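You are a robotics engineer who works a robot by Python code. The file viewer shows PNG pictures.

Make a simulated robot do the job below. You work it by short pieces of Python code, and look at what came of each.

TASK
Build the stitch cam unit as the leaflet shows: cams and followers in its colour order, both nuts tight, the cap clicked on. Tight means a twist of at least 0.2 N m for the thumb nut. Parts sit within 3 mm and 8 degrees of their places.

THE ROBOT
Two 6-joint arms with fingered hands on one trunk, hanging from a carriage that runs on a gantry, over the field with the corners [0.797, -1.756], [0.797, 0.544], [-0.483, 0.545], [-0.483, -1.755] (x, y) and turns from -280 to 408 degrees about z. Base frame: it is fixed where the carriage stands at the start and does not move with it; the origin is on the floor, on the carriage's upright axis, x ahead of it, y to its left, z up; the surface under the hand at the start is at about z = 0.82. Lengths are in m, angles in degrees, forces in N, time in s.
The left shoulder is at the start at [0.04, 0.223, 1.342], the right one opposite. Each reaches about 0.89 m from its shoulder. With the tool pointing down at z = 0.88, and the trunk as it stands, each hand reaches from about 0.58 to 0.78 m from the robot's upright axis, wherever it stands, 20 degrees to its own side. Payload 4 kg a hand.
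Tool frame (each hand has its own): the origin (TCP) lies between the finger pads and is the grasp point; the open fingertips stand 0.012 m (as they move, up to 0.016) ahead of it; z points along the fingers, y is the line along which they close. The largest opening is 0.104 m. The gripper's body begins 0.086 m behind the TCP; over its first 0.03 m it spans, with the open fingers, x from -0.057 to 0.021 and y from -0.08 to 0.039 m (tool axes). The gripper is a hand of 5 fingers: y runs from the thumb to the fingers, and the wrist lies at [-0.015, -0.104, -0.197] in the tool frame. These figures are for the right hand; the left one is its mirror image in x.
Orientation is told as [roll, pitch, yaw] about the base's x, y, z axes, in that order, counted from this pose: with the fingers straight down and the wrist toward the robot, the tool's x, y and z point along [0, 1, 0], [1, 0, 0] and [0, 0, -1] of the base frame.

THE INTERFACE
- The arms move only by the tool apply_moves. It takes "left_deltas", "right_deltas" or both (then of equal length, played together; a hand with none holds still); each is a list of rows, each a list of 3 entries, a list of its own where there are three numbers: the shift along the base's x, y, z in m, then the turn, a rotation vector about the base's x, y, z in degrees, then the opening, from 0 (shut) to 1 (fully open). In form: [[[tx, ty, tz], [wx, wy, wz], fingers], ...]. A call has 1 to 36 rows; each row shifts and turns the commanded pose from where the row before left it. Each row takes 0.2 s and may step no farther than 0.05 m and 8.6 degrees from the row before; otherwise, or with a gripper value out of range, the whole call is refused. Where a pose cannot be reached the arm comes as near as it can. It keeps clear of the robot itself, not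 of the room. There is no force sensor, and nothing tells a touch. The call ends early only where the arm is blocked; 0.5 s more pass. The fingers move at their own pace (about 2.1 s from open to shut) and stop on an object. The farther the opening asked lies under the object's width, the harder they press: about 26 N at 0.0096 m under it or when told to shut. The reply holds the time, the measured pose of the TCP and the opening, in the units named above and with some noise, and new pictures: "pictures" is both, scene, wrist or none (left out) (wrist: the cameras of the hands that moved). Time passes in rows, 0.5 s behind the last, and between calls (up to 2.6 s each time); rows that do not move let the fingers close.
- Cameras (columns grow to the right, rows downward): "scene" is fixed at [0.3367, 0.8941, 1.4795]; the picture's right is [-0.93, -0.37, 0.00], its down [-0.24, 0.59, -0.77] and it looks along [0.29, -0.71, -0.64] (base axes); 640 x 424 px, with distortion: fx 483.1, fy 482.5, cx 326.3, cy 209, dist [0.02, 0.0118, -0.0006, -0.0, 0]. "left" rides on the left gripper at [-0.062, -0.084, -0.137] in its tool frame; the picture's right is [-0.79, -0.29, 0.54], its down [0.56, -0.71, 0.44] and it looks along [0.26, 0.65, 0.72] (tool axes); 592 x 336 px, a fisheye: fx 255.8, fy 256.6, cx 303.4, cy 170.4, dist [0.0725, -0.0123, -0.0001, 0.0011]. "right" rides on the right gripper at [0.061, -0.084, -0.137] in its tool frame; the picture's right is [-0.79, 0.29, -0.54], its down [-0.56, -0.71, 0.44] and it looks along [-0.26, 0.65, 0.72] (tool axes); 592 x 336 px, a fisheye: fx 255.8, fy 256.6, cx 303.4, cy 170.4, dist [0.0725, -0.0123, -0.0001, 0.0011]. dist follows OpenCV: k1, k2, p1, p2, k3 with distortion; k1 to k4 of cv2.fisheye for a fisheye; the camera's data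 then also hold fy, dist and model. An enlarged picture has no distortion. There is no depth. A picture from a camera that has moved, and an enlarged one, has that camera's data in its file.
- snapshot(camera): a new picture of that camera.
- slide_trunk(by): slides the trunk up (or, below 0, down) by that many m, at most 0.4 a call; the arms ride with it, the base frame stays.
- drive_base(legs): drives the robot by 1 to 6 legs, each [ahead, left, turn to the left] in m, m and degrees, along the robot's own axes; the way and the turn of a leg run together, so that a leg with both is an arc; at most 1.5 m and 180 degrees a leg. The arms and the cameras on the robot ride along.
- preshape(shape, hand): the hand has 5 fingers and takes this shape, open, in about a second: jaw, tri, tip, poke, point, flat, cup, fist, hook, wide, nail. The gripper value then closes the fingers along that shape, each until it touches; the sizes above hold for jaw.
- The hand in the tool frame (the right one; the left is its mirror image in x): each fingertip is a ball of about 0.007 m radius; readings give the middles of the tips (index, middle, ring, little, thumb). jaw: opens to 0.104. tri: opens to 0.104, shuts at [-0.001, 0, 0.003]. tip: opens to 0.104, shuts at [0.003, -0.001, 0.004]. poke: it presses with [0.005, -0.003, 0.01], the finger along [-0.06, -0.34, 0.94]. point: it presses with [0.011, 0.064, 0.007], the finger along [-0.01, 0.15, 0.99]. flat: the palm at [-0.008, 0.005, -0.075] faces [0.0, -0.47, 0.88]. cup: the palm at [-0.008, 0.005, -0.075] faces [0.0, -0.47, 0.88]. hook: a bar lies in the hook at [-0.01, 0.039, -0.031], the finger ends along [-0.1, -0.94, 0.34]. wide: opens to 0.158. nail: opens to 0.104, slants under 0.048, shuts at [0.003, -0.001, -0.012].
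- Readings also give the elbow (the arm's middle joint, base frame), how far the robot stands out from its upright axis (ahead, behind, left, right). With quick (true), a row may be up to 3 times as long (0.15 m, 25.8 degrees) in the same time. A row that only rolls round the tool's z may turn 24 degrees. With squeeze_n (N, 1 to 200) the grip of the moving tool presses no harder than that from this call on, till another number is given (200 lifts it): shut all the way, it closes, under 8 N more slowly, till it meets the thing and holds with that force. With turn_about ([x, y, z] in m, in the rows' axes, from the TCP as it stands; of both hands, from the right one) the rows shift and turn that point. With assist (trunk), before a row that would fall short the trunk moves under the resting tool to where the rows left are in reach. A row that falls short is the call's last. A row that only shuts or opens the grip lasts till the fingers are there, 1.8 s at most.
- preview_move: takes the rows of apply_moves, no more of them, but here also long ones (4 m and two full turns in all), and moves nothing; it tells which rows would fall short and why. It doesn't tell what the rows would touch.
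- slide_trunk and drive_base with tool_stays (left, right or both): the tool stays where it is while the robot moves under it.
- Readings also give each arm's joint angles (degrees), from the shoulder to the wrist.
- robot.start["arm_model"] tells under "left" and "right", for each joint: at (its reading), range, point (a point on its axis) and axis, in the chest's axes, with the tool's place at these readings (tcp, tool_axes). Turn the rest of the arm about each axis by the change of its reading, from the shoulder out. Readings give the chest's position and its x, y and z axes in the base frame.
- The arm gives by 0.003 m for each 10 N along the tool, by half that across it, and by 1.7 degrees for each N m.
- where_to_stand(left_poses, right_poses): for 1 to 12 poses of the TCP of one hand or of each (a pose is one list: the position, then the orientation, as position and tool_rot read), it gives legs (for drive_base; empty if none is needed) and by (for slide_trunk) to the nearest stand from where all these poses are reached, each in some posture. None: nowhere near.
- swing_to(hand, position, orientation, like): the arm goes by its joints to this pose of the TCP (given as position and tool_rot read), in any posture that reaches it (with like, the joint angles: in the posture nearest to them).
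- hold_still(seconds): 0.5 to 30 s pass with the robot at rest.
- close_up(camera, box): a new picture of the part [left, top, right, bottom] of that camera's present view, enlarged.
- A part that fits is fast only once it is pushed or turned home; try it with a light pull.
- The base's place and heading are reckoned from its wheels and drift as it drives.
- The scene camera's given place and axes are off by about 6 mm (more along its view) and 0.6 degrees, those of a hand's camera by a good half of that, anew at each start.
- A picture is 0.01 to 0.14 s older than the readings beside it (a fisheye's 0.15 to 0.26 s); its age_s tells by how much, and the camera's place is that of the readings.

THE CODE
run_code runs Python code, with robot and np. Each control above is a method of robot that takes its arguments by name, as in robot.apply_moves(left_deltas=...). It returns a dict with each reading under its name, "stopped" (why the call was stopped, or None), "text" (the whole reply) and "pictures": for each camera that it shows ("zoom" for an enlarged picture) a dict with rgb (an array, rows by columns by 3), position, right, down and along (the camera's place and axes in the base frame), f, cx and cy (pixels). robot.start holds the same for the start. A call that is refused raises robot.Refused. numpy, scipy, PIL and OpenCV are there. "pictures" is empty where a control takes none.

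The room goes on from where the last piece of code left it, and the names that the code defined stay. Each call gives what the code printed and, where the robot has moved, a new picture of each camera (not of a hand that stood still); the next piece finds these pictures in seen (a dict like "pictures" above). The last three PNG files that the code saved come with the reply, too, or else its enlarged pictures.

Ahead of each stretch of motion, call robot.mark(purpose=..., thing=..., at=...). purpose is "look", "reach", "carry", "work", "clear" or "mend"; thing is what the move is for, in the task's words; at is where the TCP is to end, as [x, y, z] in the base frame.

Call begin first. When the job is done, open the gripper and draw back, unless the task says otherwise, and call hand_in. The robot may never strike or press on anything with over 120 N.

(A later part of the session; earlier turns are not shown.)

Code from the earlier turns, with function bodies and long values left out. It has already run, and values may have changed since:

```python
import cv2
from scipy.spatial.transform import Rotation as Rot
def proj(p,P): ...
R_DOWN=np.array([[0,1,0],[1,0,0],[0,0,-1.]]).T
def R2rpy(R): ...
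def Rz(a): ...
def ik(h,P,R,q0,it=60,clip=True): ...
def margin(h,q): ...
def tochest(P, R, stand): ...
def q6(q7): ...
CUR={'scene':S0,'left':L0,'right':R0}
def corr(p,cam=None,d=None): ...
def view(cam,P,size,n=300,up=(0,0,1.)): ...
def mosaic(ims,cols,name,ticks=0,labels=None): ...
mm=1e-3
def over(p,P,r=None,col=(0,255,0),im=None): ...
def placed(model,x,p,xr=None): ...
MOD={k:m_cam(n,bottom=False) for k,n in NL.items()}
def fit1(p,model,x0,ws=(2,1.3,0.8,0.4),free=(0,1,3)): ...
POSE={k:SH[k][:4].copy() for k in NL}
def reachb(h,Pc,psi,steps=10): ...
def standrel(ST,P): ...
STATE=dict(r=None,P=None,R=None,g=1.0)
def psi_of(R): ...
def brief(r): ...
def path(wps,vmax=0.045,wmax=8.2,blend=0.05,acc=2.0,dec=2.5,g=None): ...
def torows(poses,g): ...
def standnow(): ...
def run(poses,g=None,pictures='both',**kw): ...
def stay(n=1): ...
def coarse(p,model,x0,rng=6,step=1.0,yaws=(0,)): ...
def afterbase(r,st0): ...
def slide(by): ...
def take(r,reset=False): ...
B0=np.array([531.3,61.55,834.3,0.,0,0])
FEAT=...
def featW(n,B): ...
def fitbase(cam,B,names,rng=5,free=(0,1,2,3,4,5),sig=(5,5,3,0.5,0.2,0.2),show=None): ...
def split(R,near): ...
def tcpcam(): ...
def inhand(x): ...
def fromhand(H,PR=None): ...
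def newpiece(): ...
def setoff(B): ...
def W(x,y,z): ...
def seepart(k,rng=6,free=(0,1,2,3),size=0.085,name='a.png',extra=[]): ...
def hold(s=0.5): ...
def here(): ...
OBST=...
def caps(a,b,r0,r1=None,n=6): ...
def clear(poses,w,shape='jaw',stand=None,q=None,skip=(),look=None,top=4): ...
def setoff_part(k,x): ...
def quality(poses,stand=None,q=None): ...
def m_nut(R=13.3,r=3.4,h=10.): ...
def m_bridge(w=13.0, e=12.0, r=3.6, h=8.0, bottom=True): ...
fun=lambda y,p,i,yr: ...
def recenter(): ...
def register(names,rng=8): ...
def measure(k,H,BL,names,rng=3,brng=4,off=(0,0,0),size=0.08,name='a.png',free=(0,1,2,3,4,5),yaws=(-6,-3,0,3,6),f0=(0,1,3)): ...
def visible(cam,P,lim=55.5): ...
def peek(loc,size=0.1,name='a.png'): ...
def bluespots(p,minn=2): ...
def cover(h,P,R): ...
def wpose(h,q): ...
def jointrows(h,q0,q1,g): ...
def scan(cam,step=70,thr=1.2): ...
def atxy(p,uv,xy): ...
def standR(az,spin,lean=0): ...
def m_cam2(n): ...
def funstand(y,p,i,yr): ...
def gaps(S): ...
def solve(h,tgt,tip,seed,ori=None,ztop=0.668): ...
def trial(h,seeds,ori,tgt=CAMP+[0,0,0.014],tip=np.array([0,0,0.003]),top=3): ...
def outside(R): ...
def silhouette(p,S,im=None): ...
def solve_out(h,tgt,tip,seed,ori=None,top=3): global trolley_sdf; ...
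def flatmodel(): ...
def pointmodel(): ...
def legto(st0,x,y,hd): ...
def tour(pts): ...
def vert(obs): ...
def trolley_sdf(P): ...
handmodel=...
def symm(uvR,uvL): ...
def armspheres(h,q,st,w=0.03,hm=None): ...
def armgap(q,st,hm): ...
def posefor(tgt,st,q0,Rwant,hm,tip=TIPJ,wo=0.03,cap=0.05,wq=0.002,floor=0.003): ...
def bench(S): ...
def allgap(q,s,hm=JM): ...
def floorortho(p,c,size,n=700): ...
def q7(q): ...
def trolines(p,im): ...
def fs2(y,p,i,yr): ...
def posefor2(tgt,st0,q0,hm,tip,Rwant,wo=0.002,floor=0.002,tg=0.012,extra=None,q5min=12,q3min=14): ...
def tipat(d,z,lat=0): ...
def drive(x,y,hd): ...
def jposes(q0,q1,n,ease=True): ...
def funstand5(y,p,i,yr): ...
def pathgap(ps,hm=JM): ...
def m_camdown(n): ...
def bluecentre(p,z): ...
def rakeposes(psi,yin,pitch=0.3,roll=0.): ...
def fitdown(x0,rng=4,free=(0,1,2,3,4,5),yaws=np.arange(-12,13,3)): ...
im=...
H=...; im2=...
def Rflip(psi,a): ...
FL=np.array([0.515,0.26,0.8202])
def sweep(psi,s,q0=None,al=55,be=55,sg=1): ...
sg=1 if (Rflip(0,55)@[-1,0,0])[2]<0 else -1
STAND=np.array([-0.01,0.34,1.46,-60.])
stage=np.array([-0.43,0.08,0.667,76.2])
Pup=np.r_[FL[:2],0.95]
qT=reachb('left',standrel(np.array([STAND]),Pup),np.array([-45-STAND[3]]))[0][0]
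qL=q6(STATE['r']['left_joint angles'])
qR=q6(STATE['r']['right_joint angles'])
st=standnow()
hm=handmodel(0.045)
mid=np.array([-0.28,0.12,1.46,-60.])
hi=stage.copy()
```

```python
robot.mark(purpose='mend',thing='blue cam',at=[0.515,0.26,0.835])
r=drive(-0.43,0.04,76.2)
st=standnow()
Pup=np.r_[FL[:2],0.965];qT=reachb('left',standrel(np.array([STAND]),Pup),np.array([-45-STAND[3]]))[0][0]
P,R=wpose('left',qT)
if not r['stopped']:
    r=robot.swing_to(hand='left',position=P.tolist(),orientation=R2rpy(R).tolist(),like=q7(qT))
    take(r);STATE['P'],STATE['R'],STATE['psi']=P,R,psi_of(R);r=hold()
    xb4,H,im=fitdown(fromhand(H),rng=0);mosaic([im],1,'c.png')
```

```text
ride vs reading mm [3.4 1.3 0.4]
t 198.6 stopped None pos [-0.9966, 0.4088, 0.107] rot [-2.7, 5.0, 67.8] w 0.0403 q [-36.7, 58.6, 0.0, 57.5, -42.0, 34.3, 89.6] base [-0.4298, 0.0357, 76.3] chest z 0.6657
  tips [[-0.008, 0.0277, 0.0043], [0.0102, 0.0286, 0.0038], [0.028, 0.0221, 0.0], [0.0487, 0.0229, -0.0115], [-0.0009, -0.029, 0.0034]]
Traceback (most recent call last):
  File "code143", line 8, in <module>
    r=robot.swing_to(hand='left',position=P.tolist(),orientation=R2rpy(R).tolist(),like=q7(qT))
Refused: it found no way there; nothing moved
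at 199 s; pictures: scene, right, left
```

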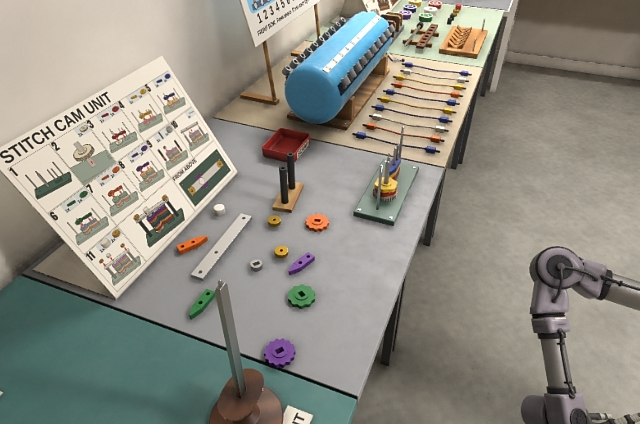

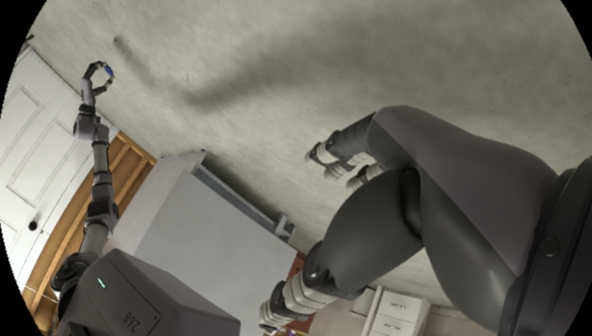

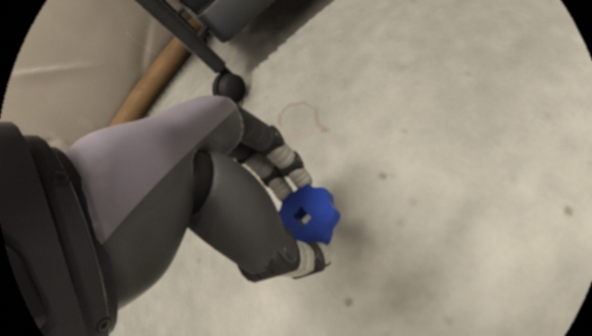

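```python
st=standnow();q0=ik('left',*tochest(STATE['P'],STATE['R'],st),q6(STATE['r']['left_joint angles']))[0];print(np.round(q0,1),np.round(qT,1))
ps=jposes(q0,qT,14);rows=torows(ps,STATE['g'])
print(np.round([np.linalg.norm(r_[0]) for r_ in rows],3),np.round([np.linalg.norm(r_[1]) for r_ in rows],1))
pv=robot.preview_move(left_deltas=rows);print(pv['text']);print({k:v for k,v in pv.items() if k not in('text','pictures')})
```

```text
[-36.9  58.9  57.8 -42.2  34.1  90.1] [-32.5  34.5 119.1   5.6 -52.   40.6]
[0.014 0.02  0.025 0.026 0.025 0.023 0.021 0.021 0.022 0.023 0.024 0.022 0.018 0.012] [2.4 3.6 4.3 4.7 4.6 4.3 3.8 3.5 3.2 3.2 3.1 2.9 2.4 1.6]
every row is in reach
left fingertips at the last pose, as now bent (base frame): [[-0.749, 0.481, 0.167], [-0.767, 0.481, 0.167], [-0.785, 0.474, 0.171], [-0.805, 0.474, 0.183], [-0.755, 0.424, 0.167]]
{'stopped': None, 'every row is in reach': '', 'left fingertips at the last pose, as now bent (base frame)': [[-0.749, 0.481, 0.167], [-0.767, 0.481, 0.167], [-0.785, 0.474, 0.171], [-0.805, 0.474, 0.183], [-0.755, 0.424, 0.167]]}
at 199 s; pictures: scene
```

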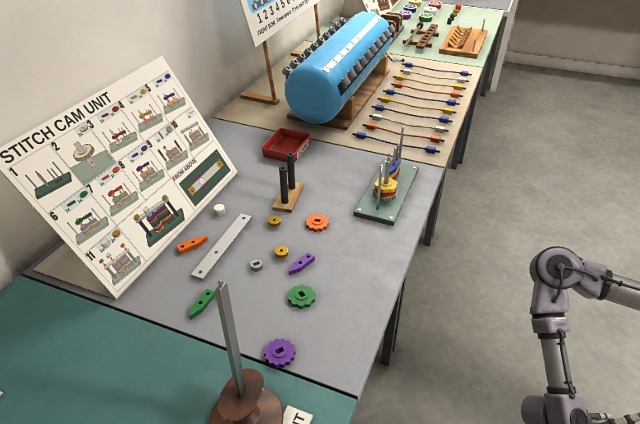

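```python
ps=jposes(q0,qT,16)
r=run(ps);r=hold()
xb4,H,im=fitdown(fromhand(H),rng=0);mosaic([im],1,'c.png')
```

```text
!! clock: 203.0
left_position: [-0.7562, 0.4548, 0.1714]
left_tool_rot: [-0.1, -0.2, 91.4]
left_gripper_width: 0.0408
left_shape: jaw
left_fingertips: [[-0.008, 0.0277, 0.0043], [0.0105, 0.0278, 0.0044], [0.028, 0.0221, 0.0], [0.0487, 0.0229, -0.0115], [-0.0009, -0.029, 0.0034]]
left_joint angles: [-32.7, 34.9, 0.0, 118.9, 5.7, -51.4, 40.8]
left_elbow: [-0.858, 0.0491, 0.4142]
right_position: [-0.1108, 0.1305, 0.4014]
right_tool_rot: [-171.6, 75.8, -147.3]
right_gripper_width: 0.1037
right_shape: jaw
right_fingertips: [[0.0109, 0.057, 0.0029], [-0.0099, 0.0589, 0.0039], [-0.0305, 0.059, 0.0004], [-0.0545, 0.0557, -0.0183], [-0.0001, -0.0591, 0.0027]]
right_joint angles: [-38.2, 99.7, 0.0, 121.4
t 203.0 stopped None pos [-0.7562, 0.4548, 0.1714] rot [-0.1, -0.2, 91.4] w 0.0408 q [-32.7, 34.9, 0.0, 118.9, 5.7, -51.4, 40.8] base [-0.4277, 0.0349, 76.4] chest z 0.6658
  tips [[-0.008, 0.0277, 0.0043], [0.0105, 0.0278, 0.0044], [0.028, 0.0221, 0.0], [0.0487, 0.0229, -0.0115], [-0.0009, -0.029, 0.0034]]
  err mm [-2.9 -2.7  0.7] deg [ 0.2 -0.1  0.1]
t 203.5 stopped None pos [-0.7562, 0.4547, 0.1714] rot [-0.1, -0.2, 91.4] w 0.0408 q [-32.7, 34.9, 0.0, 118.9, 5.7, -51.4, 40.8] base [-0.4277, 0.0349, 76.4] chest z 0.6658
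  tips [[-0.008, 0.0277, 0.0043], [0.0105, 0.0278, 0.0044], [0.028, 0.0221, 0.0], [0.0487, 0.0229, -0.0115], [-0.0009, -0.029, 0.0034]]
  err mm [-2.9 -2.8  0.7]
[-760.07  454.18  168.32  111.42    0.13    0.1 ] [(0.74, 0.039)] in tool [1.6 1.4 1.7] [19.9  0.1 -0.1]
at 204 s; pictures: scene, left, c.png
```

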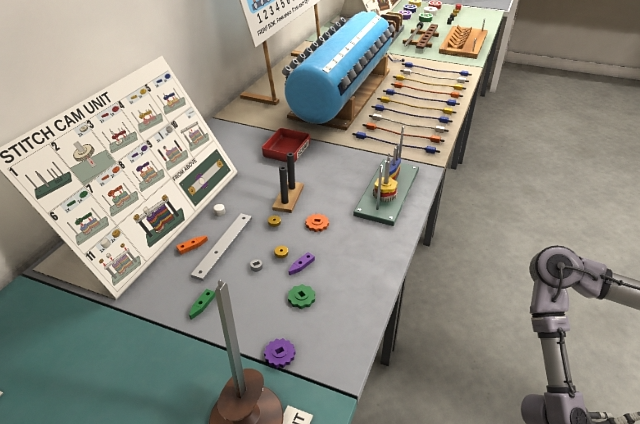

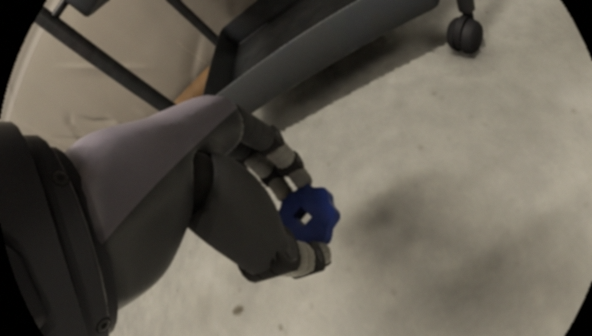

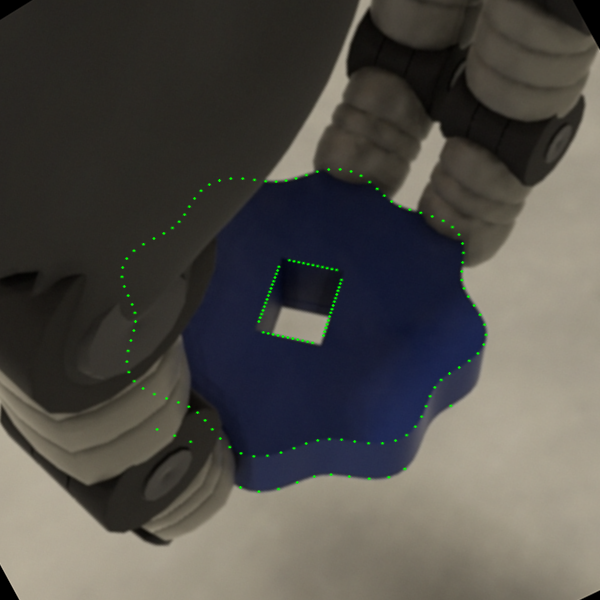

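```python
take(STATE['r'],True);STATE['psi']=psi_of(STATE['R'])
r=slide(0.397);r=slide(float(1.46-standnow()[2]))
newpiece();xb4,H,im=fitdown(fromhand(H),rng=0)
if H[0][2]<0.0028:
    def tour(pts):
        st0=standnow();c=STATE['r']['robot x, y, heading'];cur=np.array([c[0],c[1],0,c[2]]);legs=[]
        for x_,y_,hd in pts: legs.append(legto(cur,x_,y_,hd));cur=np.array([x_,y_,0,hd])
        r=robot.drive_base(legs=legs);print(r['text'].split('clock')[0]);afterbase(r,st0);return r
    r=tour([(-0.30,0.05,-60),(-0.01,0.34,-60)]);r=hold()
    newpiece();xb4,H,im=fitdown(fromhand(H),rng=0)
mosaic([im],1,'c.png')
```

```text
ride vs reading mm [-1.   0.6  2.5]
t 208.5 stopped None pos [-0.7549, 0.4534, 0.5668] rot [-0.1, -0.2, 91.4] w 0.0412 q [-32.5, 34.6, 0.0, 118.7, 5.7, -51.4, 40.5] base [-0.4277, 0.0349, 76.4] chest z 1.0637
  tips [[-0.008, 0.0277, 0.0043], [0.0105, 0.0278, 0.0044], [0.028, 0.0221, 0.0], [0.0487, 0.0229, -0.0115], [-0.0009, -0.029, 0.0034]]
ride vs reading mm [-1.5  0.3  0.8]
t 213.5 stopped None pos [-0.7554, 0.4547, 0.9644] rot [-0.1, -0.2, 91.4] w 0.0415 q [-32.6, 34.7, 0.0, 118.8, 5.7, -51.4, 40.6] base [-0.4277, 0.0349, 76.4] chest z 1.4596
  tips [[-0.008, 0.0277, 0.0043], [0.0105, 0.0278, 0.0044], [0.028, 0.0221, 0.0], [0.0487, 0.0229, -0.0115], [-0.0009, -0.029, 0.0034]]
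[-757.82  455.23  961.48  111.73    0.26   -0.16] [(0.7, 0.051)] in tool [1.4 1.3 1.5] [20.4 -0.1 -0.2]

ride vs reading mm [1.1 2.4 1.3]
t 221.9 stopped None pos [0.5166, 0.251, 0.9648] rot [-0.1, 0.0, -45.8] w 0.0408 q [-32.7, 34.8, 0.0, 118.9, 5.7, -51.4, 40.7] base [-0.0063, 0.3361, -60.5] chest z 1.4605
  tips [[-0.0072, 0.0268, 0.0037], [0.0102, 0.0283, 0.0032], [0.028, 0.0221, 0.0], [0.0487, 0.0229, -0.0115], [-0.0009, -0.029, 0.0034]]
t 222.4 stopped None pos [0.5169, 0.2513, 0.9648] rot [-0.1, 0.0, -45.8] w 0.0408 q [-32.7, 34.8, 0.0, 118.9, 5.7, -51.4, 40.7] base [-0.0061, 0.3365, -60.5] chest z 1.4605
  tips [[-0.0072, 0.0268, 0.0037], [0.0102, 0.0283, 0.0032], [0.028, 0.0221, 0.0], [0.0487, 0.0229, -0.0115], [-0.0009, -0.029, 0.0034]]
  err mm [-0.8 -2.1 -1.3]
[519.85 254.9  963.18 -25.62   0.22  -1.11] [(0.7, 0.037)] in tool [2.  1.4 1.4] [20.   0.9 -0.5]
at 222 s; pictures: scene, right, left, c.png
```

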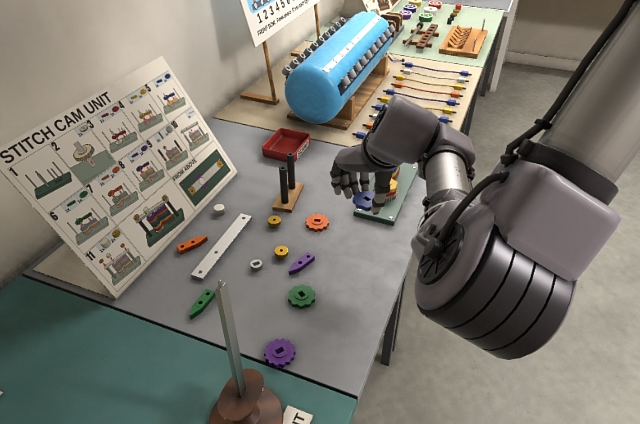

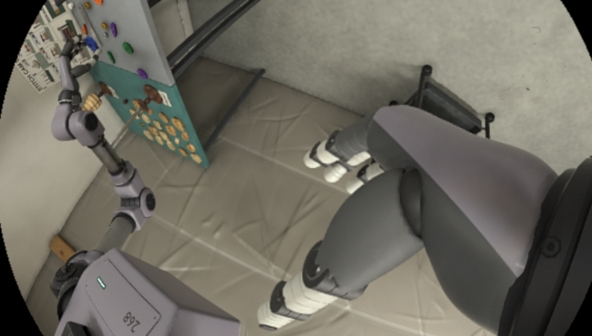

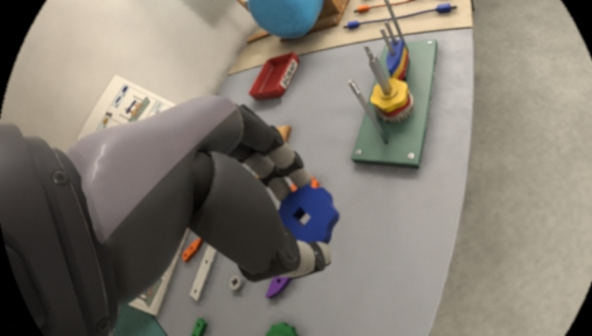

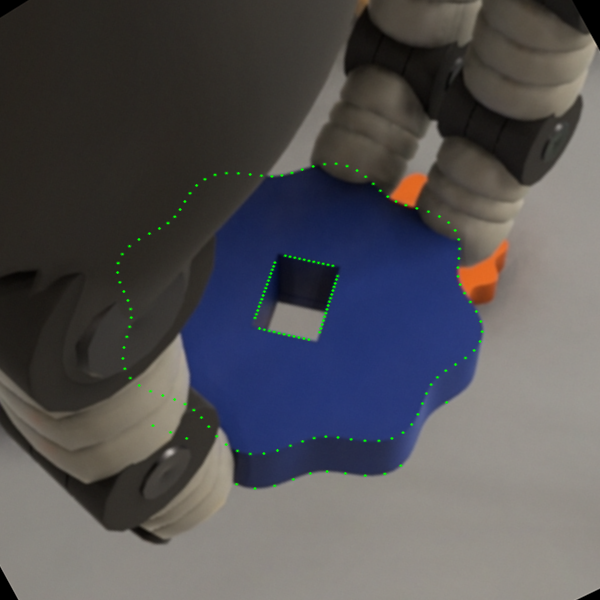

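```python
STATE['psi']=(STATE['psi']+180)%360-180
STATE['off']=np.zeros(3);STATE['dyaw']=0;recenter();STATE['off']=np.zeros(3)
p=corr(CUR['left'],'left');pb_=view('left',B0[:3]*mm+[0,-0.01,0.03],0.3,700)
mosaic([over(pb_,np.array([featW(n,B0) for n in FEAT]))],1,'c.png')
print(STATE['psi'],tcpcam()[0],STATE['P'])
```

```text
-45.5 [0.5174 0.2545 0.9645] [0.5172 0.2529 0.9647]
at 222 s; pictures: c.png
```

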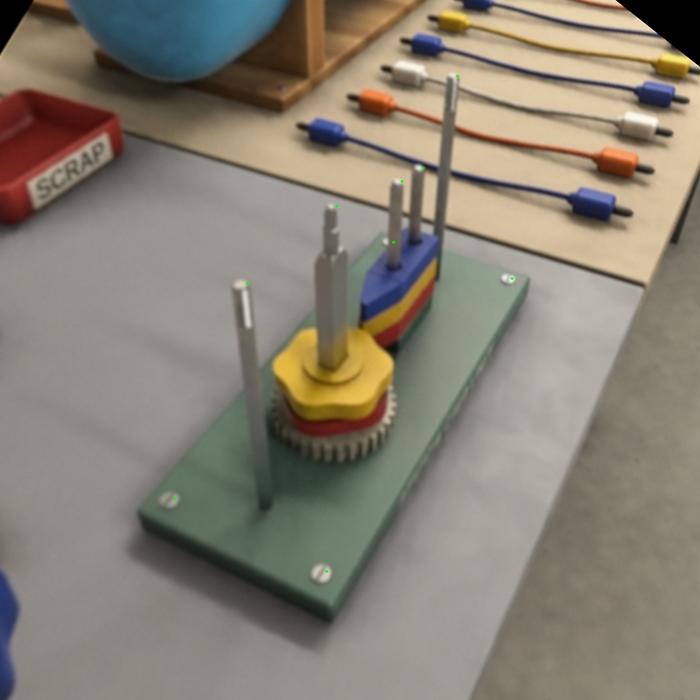

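```python
BL,i1=fitbase('left',B0,['A','B','D','stud1','shaft','pin1','stud2'],rng=5)
setoff(BL)
P=W(FL[0],FL[1],0.83115+H[0][2]+0.0008);p_=-45+STATE['dyaw']
ps=path([(P+[0,0,0.02],p_,0.7,here()),(P,p_,0.2,here())],blend=0.01)
clear(ps,0.042)
robot.mark(purpose='mend',thing='blue cam',at=P.tolist())
r=run(ps);r=hold()
newpiece();xb4,H,im=fitdown(fromhand(H),rng=0)
qs=view('scene',np.r_[FL[:2],0.828],0.1,600);xs=fit1(qs,MOD['bluedown'],coarse(qs,MOD['bluedown'],np.r_[xb4[:3]-(STATE['off']+tcpcam()[0]-STATE['P'])/mm,xb4[3],0,0],5,0.5),ws=(1.5,1,0.6,0.4),free=(0,1,3));print(np.round(xs[0],2),xs[1])
mosaic([im,over(qs,placed(MOD['bluedown'],xs[0],qs)[0])],2,'c.png')
```

```text
left base [532.33  63.84 834.86   0.06  -0.    -0.04] sd [0.04 0.06 0.06 0.02 0.01 0.02] {'A': 1.0, 'B': 1.0, 'D': 1.0, 'stud1': 1.0, 'shaft': 0.79, 'pin1': 0.88}
offset cmd-world [0.5 0.7 0.7] 0.2
rows 8 margin 26@0 dq 6 err 0.0000 q [-24.  20.  93.   1. -34.  29.] | fingers-stud1 88@2, palm-stud1 103@3, fingers-shaft 143@2, thumb-stud1 149@0
t 225.1 stopped None pos [0.5151, 0.2596, 0.8343] rot [0.0, 0.0, -45.3] w 0.0404 q [-24.4, 19.9, 0.0, 93.0, 1.8, -33.9, 28.1] base [-0.006, 0.3365, -60.5] chest z 1.4605
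  tips [[-0.0079, 0.028, 0.0039], [0.0099, 0.0274, 0.0038], [0.028, 0.0221, 0.0], [0.0487, 0.0229, -0.0115], [-0.0009, -0.029, 0.0034]]
  err mm [-0.4 -1.1  0.3] deg [ 0.21  0.07 -0.5 ]
t 225.6 stopped None pos [0.515, 0.2597, 0.8343] rot [0.0, 0.0, -45.3] w 0.0407 q [-24.4, 19.9, 0.0, 93.0, 1.9, -33.9, 28.1] base [-0.006, 0.3365, -60.5] chest z 1.4605
  tips [[-0.0079, 0.027, 0.0038], [0.0107, 0.0282, 0.0032], [0.028, 0.0221, 0.0], [0.0487, 0.0229, -0.0115], [-0.0009, -0.029, 0.0034]]
  err mm [-0.5 -1.   0.3]
[516.66 261.29 830.61 -24.98   0.91  -0.65] [(0.68, 0.041)] in tool [1.9 1.3 1.1] [20.2  1.2  0.2]
[516.27 259.96 832.22 -25.65   0.     0.  ] [(0.72, 0.071)]
at 226 s; pictures: scene, left, c.png
```

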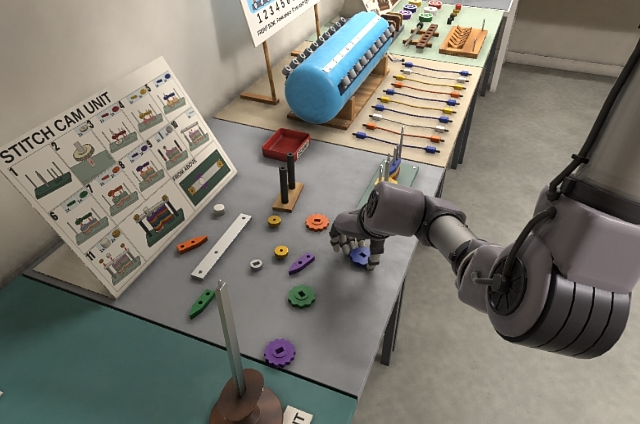

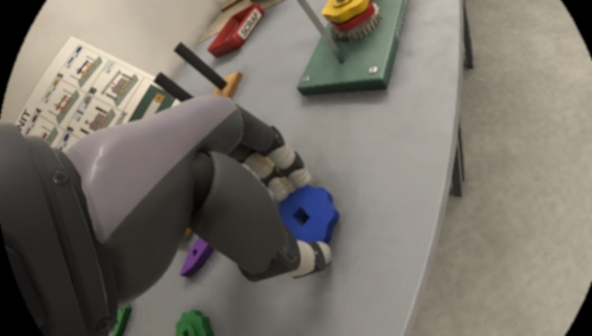

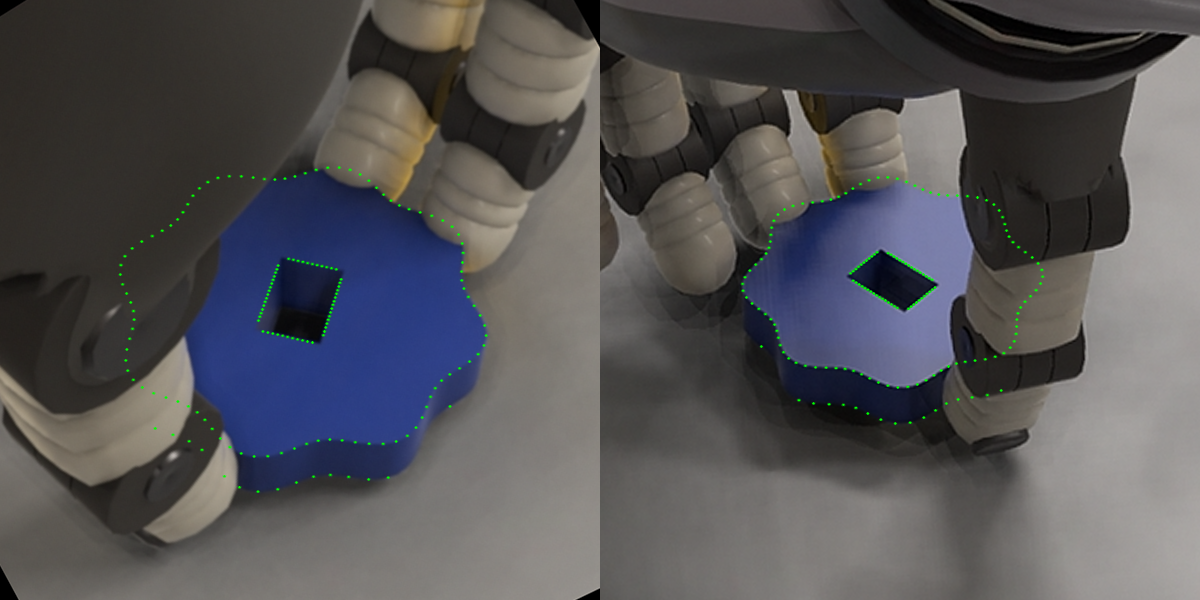

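```python
def rposes(keys,vmax=0.04,wmax=8.0,acc=1.5,dec=2,pivot=np.zeros(3)):
    """keys: (pivot point, R, speed); straight between keys with slerp, corners rounded by smoothing"""
    K=[(STATE['P']+STATE['R']@pivot,STATE['R'],1)]+[(np.array(k[0],float),k[1],k[2] if len(k)>2 else 1) for k in keys]
    Ps=[K[0][0]];Rs=[K[0][1]];u=[0]
    for a_,b_ in zip(K,K[1:]):
        rv=Rot.from_matrix(b_[1]@a_[1].T).as_rotvec()
        for t in np.linspace(0,1,41)[1:]:
            P=a_[0]+(b_[0]-a_[0])*t;R=Rot.from_rotvec(rv*t).as_matrix()@a_[1]
            u.append(u[-1]+max(np.linalg.norm((P-R@pivot)-(Ps[-1]-Rs[-1]@pivot))/(vmax*b_[2]),np.degrees(np.linalg.norm(rv))/40/wmax,1e-9));Ps.append(P);Rs.append(R)
    u=np.array(u);Ps=np.array(Ps);n=1
    while True:
        k=np.arange(n)+0.5;v=np.minimum(1,np.minimum(k/acc if acc else 1,(n-k)/dec if dec else 1)*np.ones(n))
        if v.sum()>=u[-1]: break
        n+=1
    s=np.minimum(np.cumsum(v)/v.sum()*u[-1],u[-1]);from scipy.spatial.transform import Slerp
    RR=Slerp(u,Rot.from_matrix(np.array(Rs)))(s).as_matrix();out=[];ps0=STATE['psi']
    for si,R in zip(s,RR):
        ps0=split(R,ps0)[0];out.append((np.array([np.interp(si,u,Ps[:,j]) for j in range(3)])-R@pivot,R,ps0))
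    return out
robot.mark(purpose='mend',thing='blue cam',at=[0.505,0.25,0.87])
run(stay(1),0.066/0.104,pictures='none')
PSF=-48+STATE['dyaw']
ps=rposes([(STATE['P']+[0,0,0.02],STATE['R'],0.4),(STATE['P']+[-0.008,-0.008,0.04],Rflip(PSF,30),0.5)])
clear(ps,0.066);r=run(ps,pictures='none')
r=robot.preshape(shape='tip',hand='left');take(r);STATE['g']=1.0;brief(r);r=hold()
```

```text
t 227.3 stopped None pos [0.5151, 0.2597, 0.8344] rot [0.0, 0.0, -45.3] w 0.066 q [-24.4, 19.9, 0.0, 93.0, 1.9, -33.9, 28.1] base [-0.006, 0.3365, -60.5] chest z 1.4605
  tips [[-0.0085, 0.0387, 0.0046], [0.0096, 0.0402, 0.0041], [0.0293, 0.0402, 0.0013], [0.0523, 0.0398, -0.012], [0.0002, -0.0407, 0.0018]]
  err mm [-0.4 -1.   0.4] deg [ 0.21  0.07 -0.5 ]
rows 7 margin 29@6 dq 11 err 0.0000 q [-21.   6.  94. -40. -47.  27.] | fingers-stud1 68@6, palm-stud1 78@6, fingers-shaft 121@6, palm-shaft 128@6
t 229.2 stopped None pos [0.5047, 0.2524, 0.8732] rot [30.2, 0.2, -47.7] w 0.0655 q [-21.1, 5.2, 0.0, 93.8, -40.7, -47.5, 27.2] base [-0.006, 0.3365, -60.5] chest z 1.4605
  tips [[-0.0085, 0.0387, 0.0046], [0.0096, 0.0402, 0.0041], [0.0293, 0.0402, 0.0013], [0.0523, 0.0398, -0.012], [0.0002, -0.0407, 0.0018]]
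  err mm [-2.8 -0.3 -0.8] deg [ 0.28 -0.01  0.1 ]
t 230.1 stopped None pos [0.5048, 0.2525, 0.8733] rot [30.1, 0.2, -47.8] w 0.0936 q [-21.2, 5.2, 0.0, 93.9, -40.5, -47.4, 27.0] base [-0.006, 0.3365, -60.5] chest z 1.4605
  tips [[-0.0108, 0.0574, 0.0028], [0.0095, -0.0045, -0.0448], [0.0257, -0.0084, -0.0511], [0.0415, -0.0105, -0.0577], [0.0005, -0.0588, 0.0026]]
t 230.6 stopped None pos [0.5048, 0.2525, 0.8732] rot [30.1, 0.2, -47.8] w 0.0935 q [-21.2, 5.2, 0.0, 93.9, -40.4, -47.4, 27.0] base [-0.006, 0.3365, -60.5] chest z 1.4605
  tips [[-0.0108, 0.0574, 0.0028], [0.0098, -0.0027, -0.0463], [0.0254, -0.0069, -0.0543], [0.0417, -0.0107, -0.0614], [-0.0001, -0.0584, 0.0011]]
  err mm [-2.7 -0.2 -0.8]
at 231 s; pictures: scene, left
```

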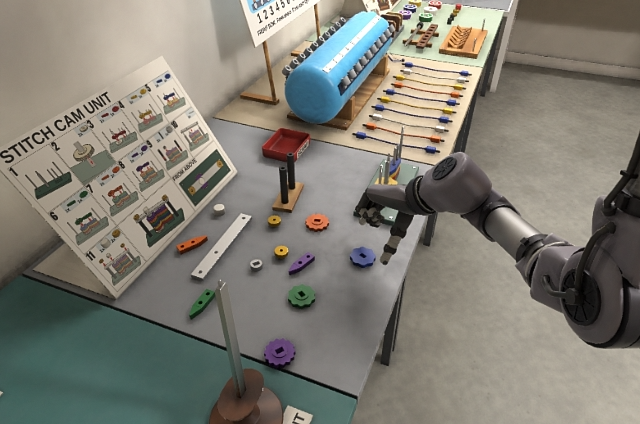

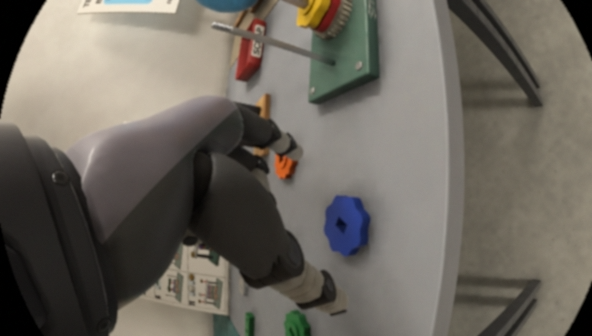

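```python
qs=view('scene',np.r_[FL[:2],0.828],0.1,600);xs=fit1(qs,MOD['bluedown'],coarse(qs,MOD['bluedown'],np.r_[516.3,260,831.15,-25.6,0,0],4,0.5),ws=(1.5,1,0.6,0.4),free=(0,1,3));print(np.round(xs[0],2),xs[1])
POSE['bluedown']=xs[0]
x=seepart('bluedown');setoff_part('bluedown',x)
def tipmodel(w):
    M=handmodel(w);h=w/2+0.0075
    F=[caps((-0.011,0.035,-0.075),(-0.011,0.022+h*0.7,-0.031),0.01),caps((-0.011,0.022+h*0.7,-0.031),(-0.007,h,0.004),0.009,0.007)]
    for x0,t_ in ((0.01,(0.0098,-0.003,-0.046)),(0.03,(0.0254,-0.007,-0.054)),(0.05,(0.0417,-0.011,-0.061))):
        F+=[caps((x0,0.035,-0.075),(x0,0.028,t_[2]+0.008),0.01),caps((x0,0.028,t_[2]+0.008),t_,0.009,0.007)]
    M['fingers']=np.vstack(F);return M
def tableclear(ps,hm,off=None):
    s=standnow();q=q6(STATE['r']['left_joint angles']);best={};off=STATE['off'] if off is None else off
    for i,(P,R,_) in enumerate(ps):
        q,e=ik('left',*tochest(P,R,s),q,clip=False);S=armspheres('left',q,s,hm=hm)[0]
        for k,v in S.items():
            v=v.copy();v[:,:3]-=off;d=(np.hypot(np.maximum(0.43-v[:,0],0),np.maximum(v[:,2]-0.82015,0))-v[:,3]).min()
            if d<best.get(k,(9,))[0]: best[k]=(d,i)
    print('table:',', '.join('%s %.1f@%d'%(k,v[0]/mm,v[1]) for k,v in sorted(best.items(),key=lambda t:t[1][0])[:5]))
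PSF=POSE['bluedown'][3]-22.5;print(PSF)
PIN=np.array([-0.004,0,0.0035])
Cw=POSE['bluedown'][:3]*mm
ps=rposes([(W(Cw[0],Cw[1],0.845),Rflip(PSF+STATE['dyaw'],55),0.4)],pivot=PIN)
clear(ps,0.06,'tri');tableclear(ps,tipmodel(0.06))
with Sim() as s_:
    s_.go(ps);ps2=rposes([(W(Cw[0],Cw[1],0.8277),Rflip(PSF+STATE['dyaw'],55),0.4),(W(Cw[0],Cw[1],0.86),Rflip(PSF+STATE['dyaw'],45),0.4),(W(Cw[0],Cw[1],0.86),Rflip(PSF+STATE['dyaw'],-45),0.4),(W(Cw[0],Cw[1],0.8435),Rflip(PSF+STATE['dyaw'],-57),0.4)],pivot=PIN)
    clear(ps2,0.044,'tri');tableclear(ps2[:3],tipmodel(0.044));tableclear(ps2[:3]+ps2[3:],tipmodel(0.044));print(quality(ps2))
    for k,v in tipmodel(0.044).items(): w_=v[:,:3]@ps2[-1][1].T+ps2[-1][0]-STATE['off'];j=np.argmin(w_[:,2]-v[:,3]);print(k,np.round(w_[j],3),'%.1f'%((w_[j,2]-v[j,3]-0.82015)/mm))
```

```text
[516.13 260.46 831.15 -25.22   0.     0.  ] [(1.0, 0.04)]
bluedown [516.72 260.63 829.24 -25.34   0.     0.  ] vs plan [ 1.53  0.02 -0.04 -0.12] [(0.99, 0.032)] sd [0.1  0.02 0.08 0.11] in tool [-9.41  1.03 43.32]
offset [2.  0.7 0.6] -0.06
-47.71997640726555
rows 5 margin 25@4 dq 12 err 0.0000 q [-15.   2.  71. -78. -51.  45.] | fingers-stud1 69@3, palm-stud1 76@4, fingers-shaft 119@4, palm-shaft 123@4
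table: fingers 15.1@4, thumb 20.6@4, palm 57.4@4, barrel 82.7@4, cam 92.3@4
rows 18 margin 25@0 dq 28 err 0.0000 q [ -7.  39.  47. 133. -58. -51.] | fingers-stud1 70@0, palm-stud1 76@0, arm-pole 81@15, barrel-pole 97@17
table: fingers 1.2@1, thumb 6.7@1, palm 44.8@1, barrel 70.8@1, cam 86.3@1
table: fingers -1.2@17, thumb 6.7@1, palm 16.4@17, barrel 41.5@17, wrist 76.7@17
(np.float64(13.815015846831038), np.float64(28.192084063145124))
barrel [0.571 0.392 0.905] 41.5
cam [0.551 0.4   0.941] 108.4
palm [0.604 0.31  0.853] 16.4
thumb [0.498 0.284 0.84 ] 12.5
fingers [0.592 0.291 0.829] -1.2
at 233 s; pictures: a.png
```

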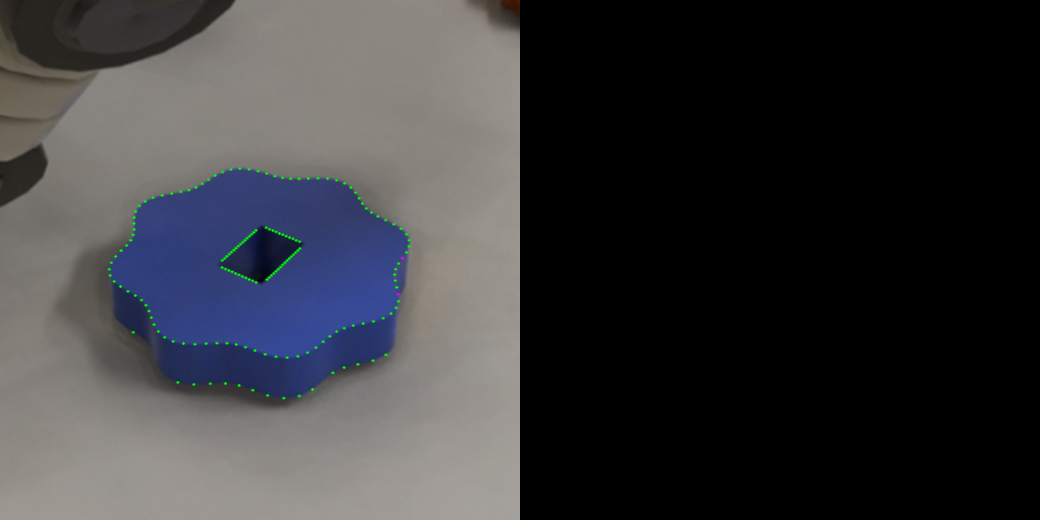

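```python
AL,BE=66,49;RELP=np.array([0.497,0.228])
ps=rposes([(W(Cw[0],Cw[1],0.843),Rflip(PSF+STATE['dyaw'],AL),0.4)],pivot=PIN)
clear(ps,0.06,'tri');tableclear(ps,tipmodel(0.06))
with Sim() as s_:
    s_.go(ps);ps2=rposes([(W(Cw[0],Cw[1],0.828),Rflip(PSF+STATE['dyaw'],AL),0.4),(W(Cw[0],Cw[1],0.852),Rflip(PSF+STATE['dyaw'],AL-15),0.4),(W(*RELP,0.852),Rflip(PSF+STATE['dyaw'],-BE+8),0.4),(W(*RELP,0.8435),Rflip(PSF+STATE['dyaw'],-BE),0.4)],pivot=PIN)
    clear(ps2,0.044,'tri');tableclear(ps2[:3],tipmodel(0.044));tableclear(ps2[5:],tipmodel(0.044));m_=quality(ps2);print(m_)
    for k,v in tipmodel(0.044).items(): w_=v[:,:3]@ps2[-1][1].T+ps2[-1][0]-STATE['off'];j=np.argmin(w_[:,2]-v[:,3]);print(k,np.round(w_[j],3),'%.1f'%((w_[j,2]-v[j,3]-0.82015)/mm))
if m_[0]>5:
    robot.mark(purpose='mend',thing='blue cam',at=[float(Cw[0]),float(Cw[1]),0.828])
    r=run(ps,0.058/0.104);r=hold()
    x=seepart('bluedown')
```

```text
rows 7 margin 24@6 dq 11 err 0.0000 q [-11.   1.  61. -91. -57.  51.] | fingers-stud1 67@6, palm-stud1 75@6, fingers-shaft 117@6, palm-shaft 121@6
table: fingers 12.9@6, thumb 18.9@6, palm 40.6@6, barrel 64.3@6, cam 81.3@6
rows 17 margin 24@0 dq 25 err 0.0000 q [-15.  38.  69. 120. -40. -39.] | fingers-stud1 68@0, palm-stud1 75@0, arm-pole 110@15, fingers-shaft 117@0
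table: fingers 3.0@1, thumb 8.9@1, palm 35.0@1, barrel 59.5@0, cam 79.8@0
table: fingers 9.7@11, thumb 12.9@11, palm 30.0@11, barrel 58.8@11, wrist 100.7@11
(np.float64(16.582715956725103), np.float64(24.697731068170896))
barrel [0.545 0.353 0.922] 58.8
cam [0.521 0.358 0.956] 124.1
palm [0.583 0.276 0.866] 30.0
thumb [0.479 0.252 0.841] 12.9
fingers [0.574 0.26  0.84 ] 9.7
t 234.7 stopped None pos [0.5145, 0.2601, 0.8482] rot [66.1, 0.1, -48.0] w 0.0575 q [-11.1, 0.5, 0.0, 61.0, -91.3, -57.3, 50.9] base [-0.006, 0.3365, -60.5] chest z 1.4605
  tips [[-0.0089, 0.0345, 0.0047], [0.0103, -0.0042, -0.0462], [0.0254, -0.0069, -0.0543], [0.0412, -0.0092, -0.0612], [0.0004, -0.0372, 0.0032]]
  err mm [-2.5  0.  -0.5] deg [ 0.14 -0.01 -0.22]
t 235.2 stopped None pos [0.5145, 0.26, 0.8481] rot [65.9, 0.2, -47.9] w 0.0576 q [-11.1, 0.5, 0.0, 61.2, -91.0, -57.2, 50.8] base [-0.006, 0.3365, -60.5] chest z 1.4605
  tips [[-0.0089, 0.0345, 0.0047], [0.0103, -0.0042, -0.0462], [0.0254, -0.0069, -0.0543], [0.0412, -0.0092, -0.0612], [0.0004, -0.0372, 0.0032]]
  err mm [-2.5 -0.1 -0.6]
bluedown [512.79 261.33 832.12 -26.11   0.     0.  ] vs plan [-3.55 -0.88 -0.15 -0.89] [(0.9, 0.078)] sd [0.47 0.12 0.05 0.47] in tool [-16.28  -1.65   5.47]
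at 235 s; pictures: scene, left, a.png
```

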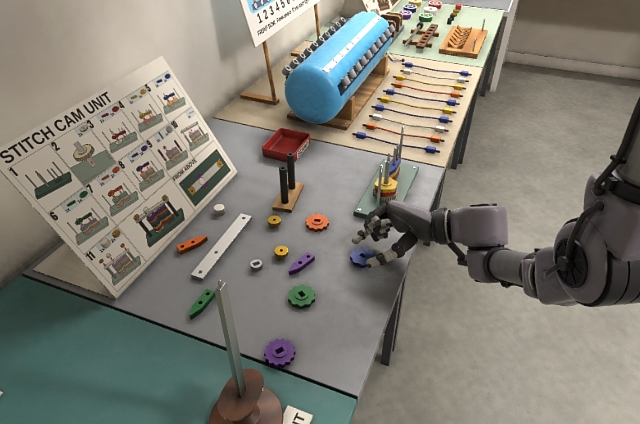

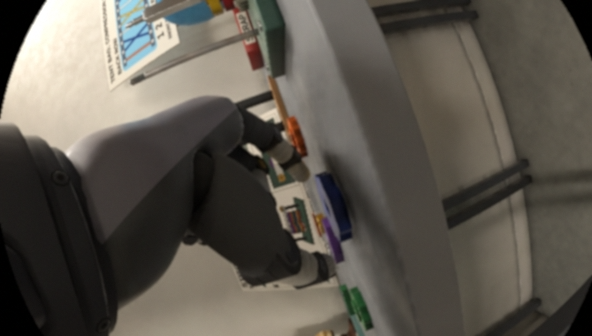

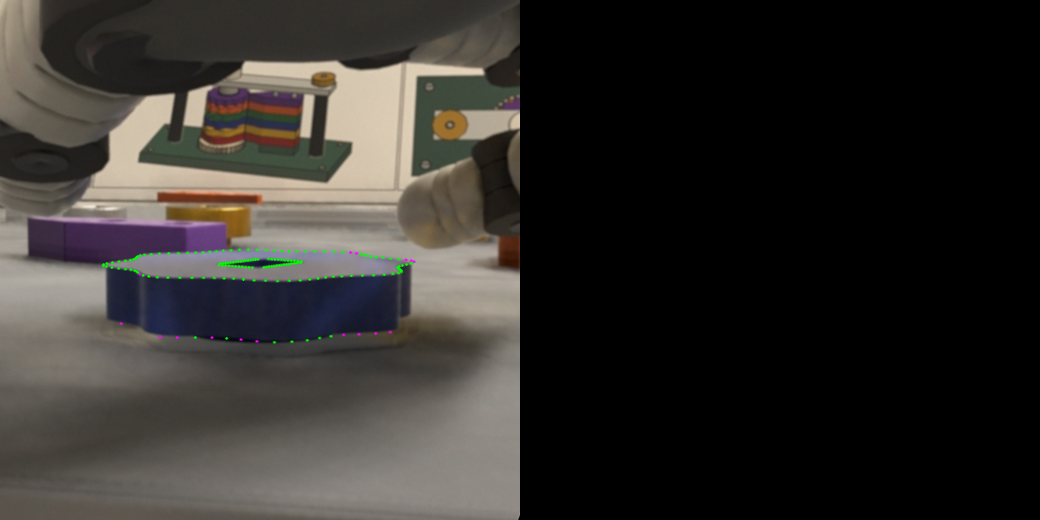

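```python
pc=view('left',x[:3]*mm,0.075,700)
x0=x.copy();x0[:2]+=[2.5,1.5];x0[3]=-25.2
x2=fit1(pc,MOD['bluedown'],x0,ws=(1.2,0.8,0.5,0.3),free=(0,1,2,4,5));print(np.round(x2[0],2),x2[1],np.round(inhand(x2[0])[0]/mm,1))
Pm,Rm=tcpcam();tips=np.array(STATE['r']['left_fingertips'])[[0,4]]
tw=tips@Rm.T+Pm-(x2[0][:3]-POSE['bluedown'][:3])*mm
qs=view('scene',np.r_[FL[:2],0.838],0.1,700)
im=over(qs,placed(MOD['bluedown'],POSE['bluedown'],qs)[0])
for t_ in tw:
    u=proj(qs,t_);cv2.circle(im,tuple(np.round(np.ravel(u)).astype(int)),int(0.007*7000),(255,0,0),1)
im2=over(pc,placed(MOD['bluedown'],x2[0],pc)[0])
for t_ in tips@Rm.T+Pm:
    u=proj(pc,t_);cv2.circle(im2,tuple(np.round(np.ravel(u)).astype(int)),int(0.007*pc['f']/np.linalg.norm(t_-pc['position'])),(255,0,0),1)
mosaic([im,im2],2,'c.png');print(np.round(tw/mm,1))
```

```text
[514.39 261.62 831.97 -25.2    0.2   -0.1 ] [(0.95, 0.05)] [-15.9  -0.8   6.8]
[[540.5 234.9 838.2]
 [494.3 289.7 847.6]]
at 235 s; pictures: c.png
```

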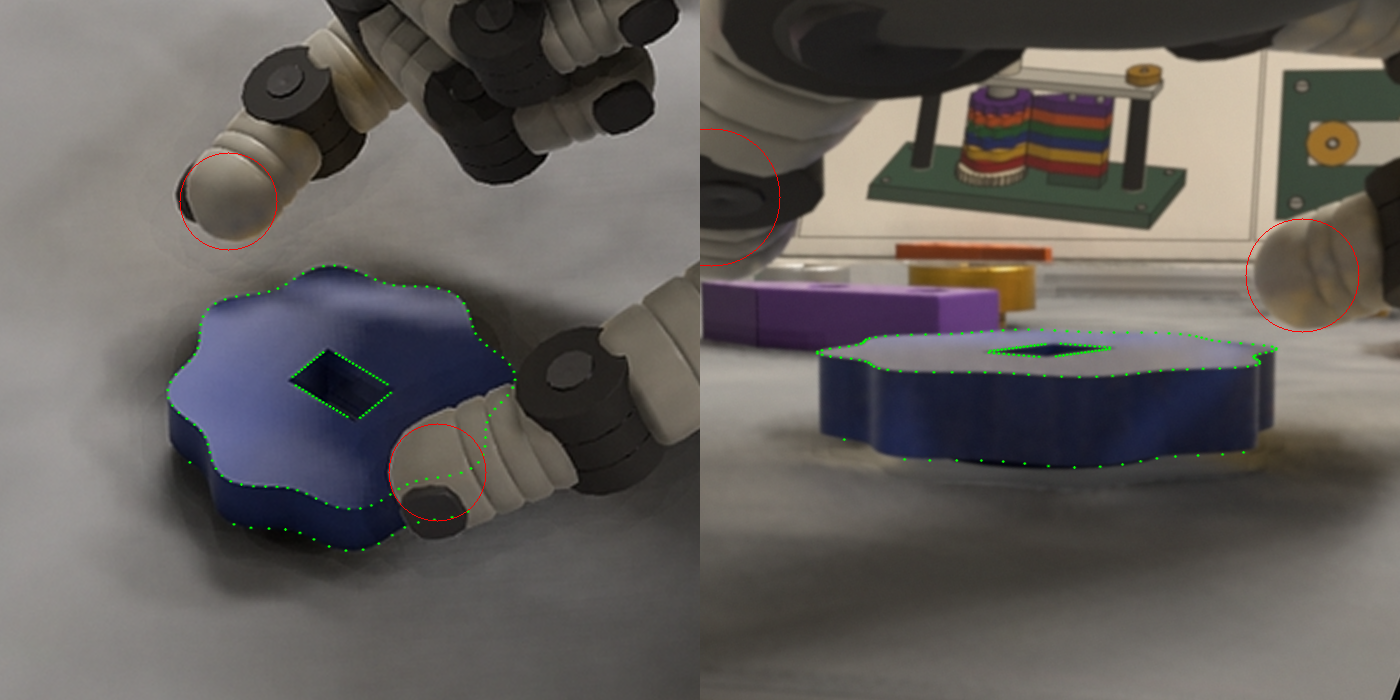

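```python
PIN=np.array([-0.004,-0.0005,0.0039]);RC8=Rz(-8.2)
xc=x2[0].copy();Pm,Rm=tcpcam()
Rt=Rflip(-25.3-22.5,AL)@RC8
pin_t=xc[:3]*mm+[0,0,-0.0031];Pt=pin_t-Rt@PIN
dR=Rt@Rm.T;Rcmd=dR@STATE['R'];Pcmd=STATE['P']+Pt-Pm
print(np.round((Pcmd-STATE['P'])/mm,1),np.round((tips@Rt.T+Pt-xc[:3]*mm)/mm,1))
ps=rposes([(Pcmd+Rcmd@PIN+[0,0,0.008],Rcmd,0.25),(Pcmd+Rcmd@PIN,Rcmd,0.12)],pivot=PIN,wmax=5,acc=1)
clear(ps,0.06,'tri')
r=run(ps,pictures='none');r=hold()
def showtips(k,xw,size=0.08):
    Pm,Rm=tcpcam();tips=np.array(STATE['r']['left_fingertips'])[[0,4]]@Rm.T+Pm
    pc=view('left',xw[:3]*mm,size,600);o=fit1(pc,MOD[k],xw,ws=(2,1.2,0.8,0.5,0.3),free=(0,1,2));print(np.round(o[0],2),o[1],'tips rel',np.round((tips-o[0][:3]*mm)/mm,1))
    mosaic([over(pc,placed(MOD[k],o[0],pc)[0]),view('scene',POSE[k][:3]*mm,0.1,600)],2,'c.png');return o[0]
xc2=showtips('bluedown',xc)
```

```text
[ -2.3  -0.8 -15.1] [[ 24.3 -25.7  -3.3]
 [-25.6  26.7  -3.6]]
rows 5 margin 23@2 dq 8 err 0.0000 q [ -7.   0.  51. -98. -62.  67.] | fingers-stud1 67@1, palm-stud1 75@0, fingers-shaft 116@1, palm-shaft 121@0
t 236.4 stopped None pos [0.5144, 0.2575, 0.8331] rot [65.7, -7.3, -44.5] w 0.0575 q [-7.6, 0.3, 0.0, 51.2, -98.0, -62.1, 66.2] base [-0.006, 0.3365, -60.5] chest z 1.4605
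  tips [[-0.0089, 0.0345, 0.0047], [0.0103, -0.0042, -0.0462], [0.0254, -0.0069, -0.0543], [0.0412, -0.0092, -0.0612], [0.001, -0.0371, 0.0034]]
  err mm [-0.3 -1.8 -0.5] deg [ 0.21  0.42 -0.21]
t 236.9 stopped None pos [0.5144, 0.2575, 0.8331] rot [65.7, -7.3, -44.5] w 0.0575 q [-7.6, 0.3, 0.0, 51.3, -97.9, -62.1, 66.1] base [-0.006, 0.3365, -60.5] chest z 1.4605
  tips [[-0.0089, 0.0345, 0.0047], [0.0103, -0.0042, -0.0462], [0.0254, -0.0069, -0.0543], [0.0412, -0.0092, -0.0612], [0.001, -0.0371, 0.0034]]
  err mm [-0.3 -1.8 -0.5]
[486.19 256.52 830.83 -25.2    0.2   -0.1 ] [(0.34, 0.103)] tips rel [[ 52.7 -20.6  -3.7]
 [  3.1  32.1  -3.2]]
at 237 s; pictures: scene, left, c.png
```

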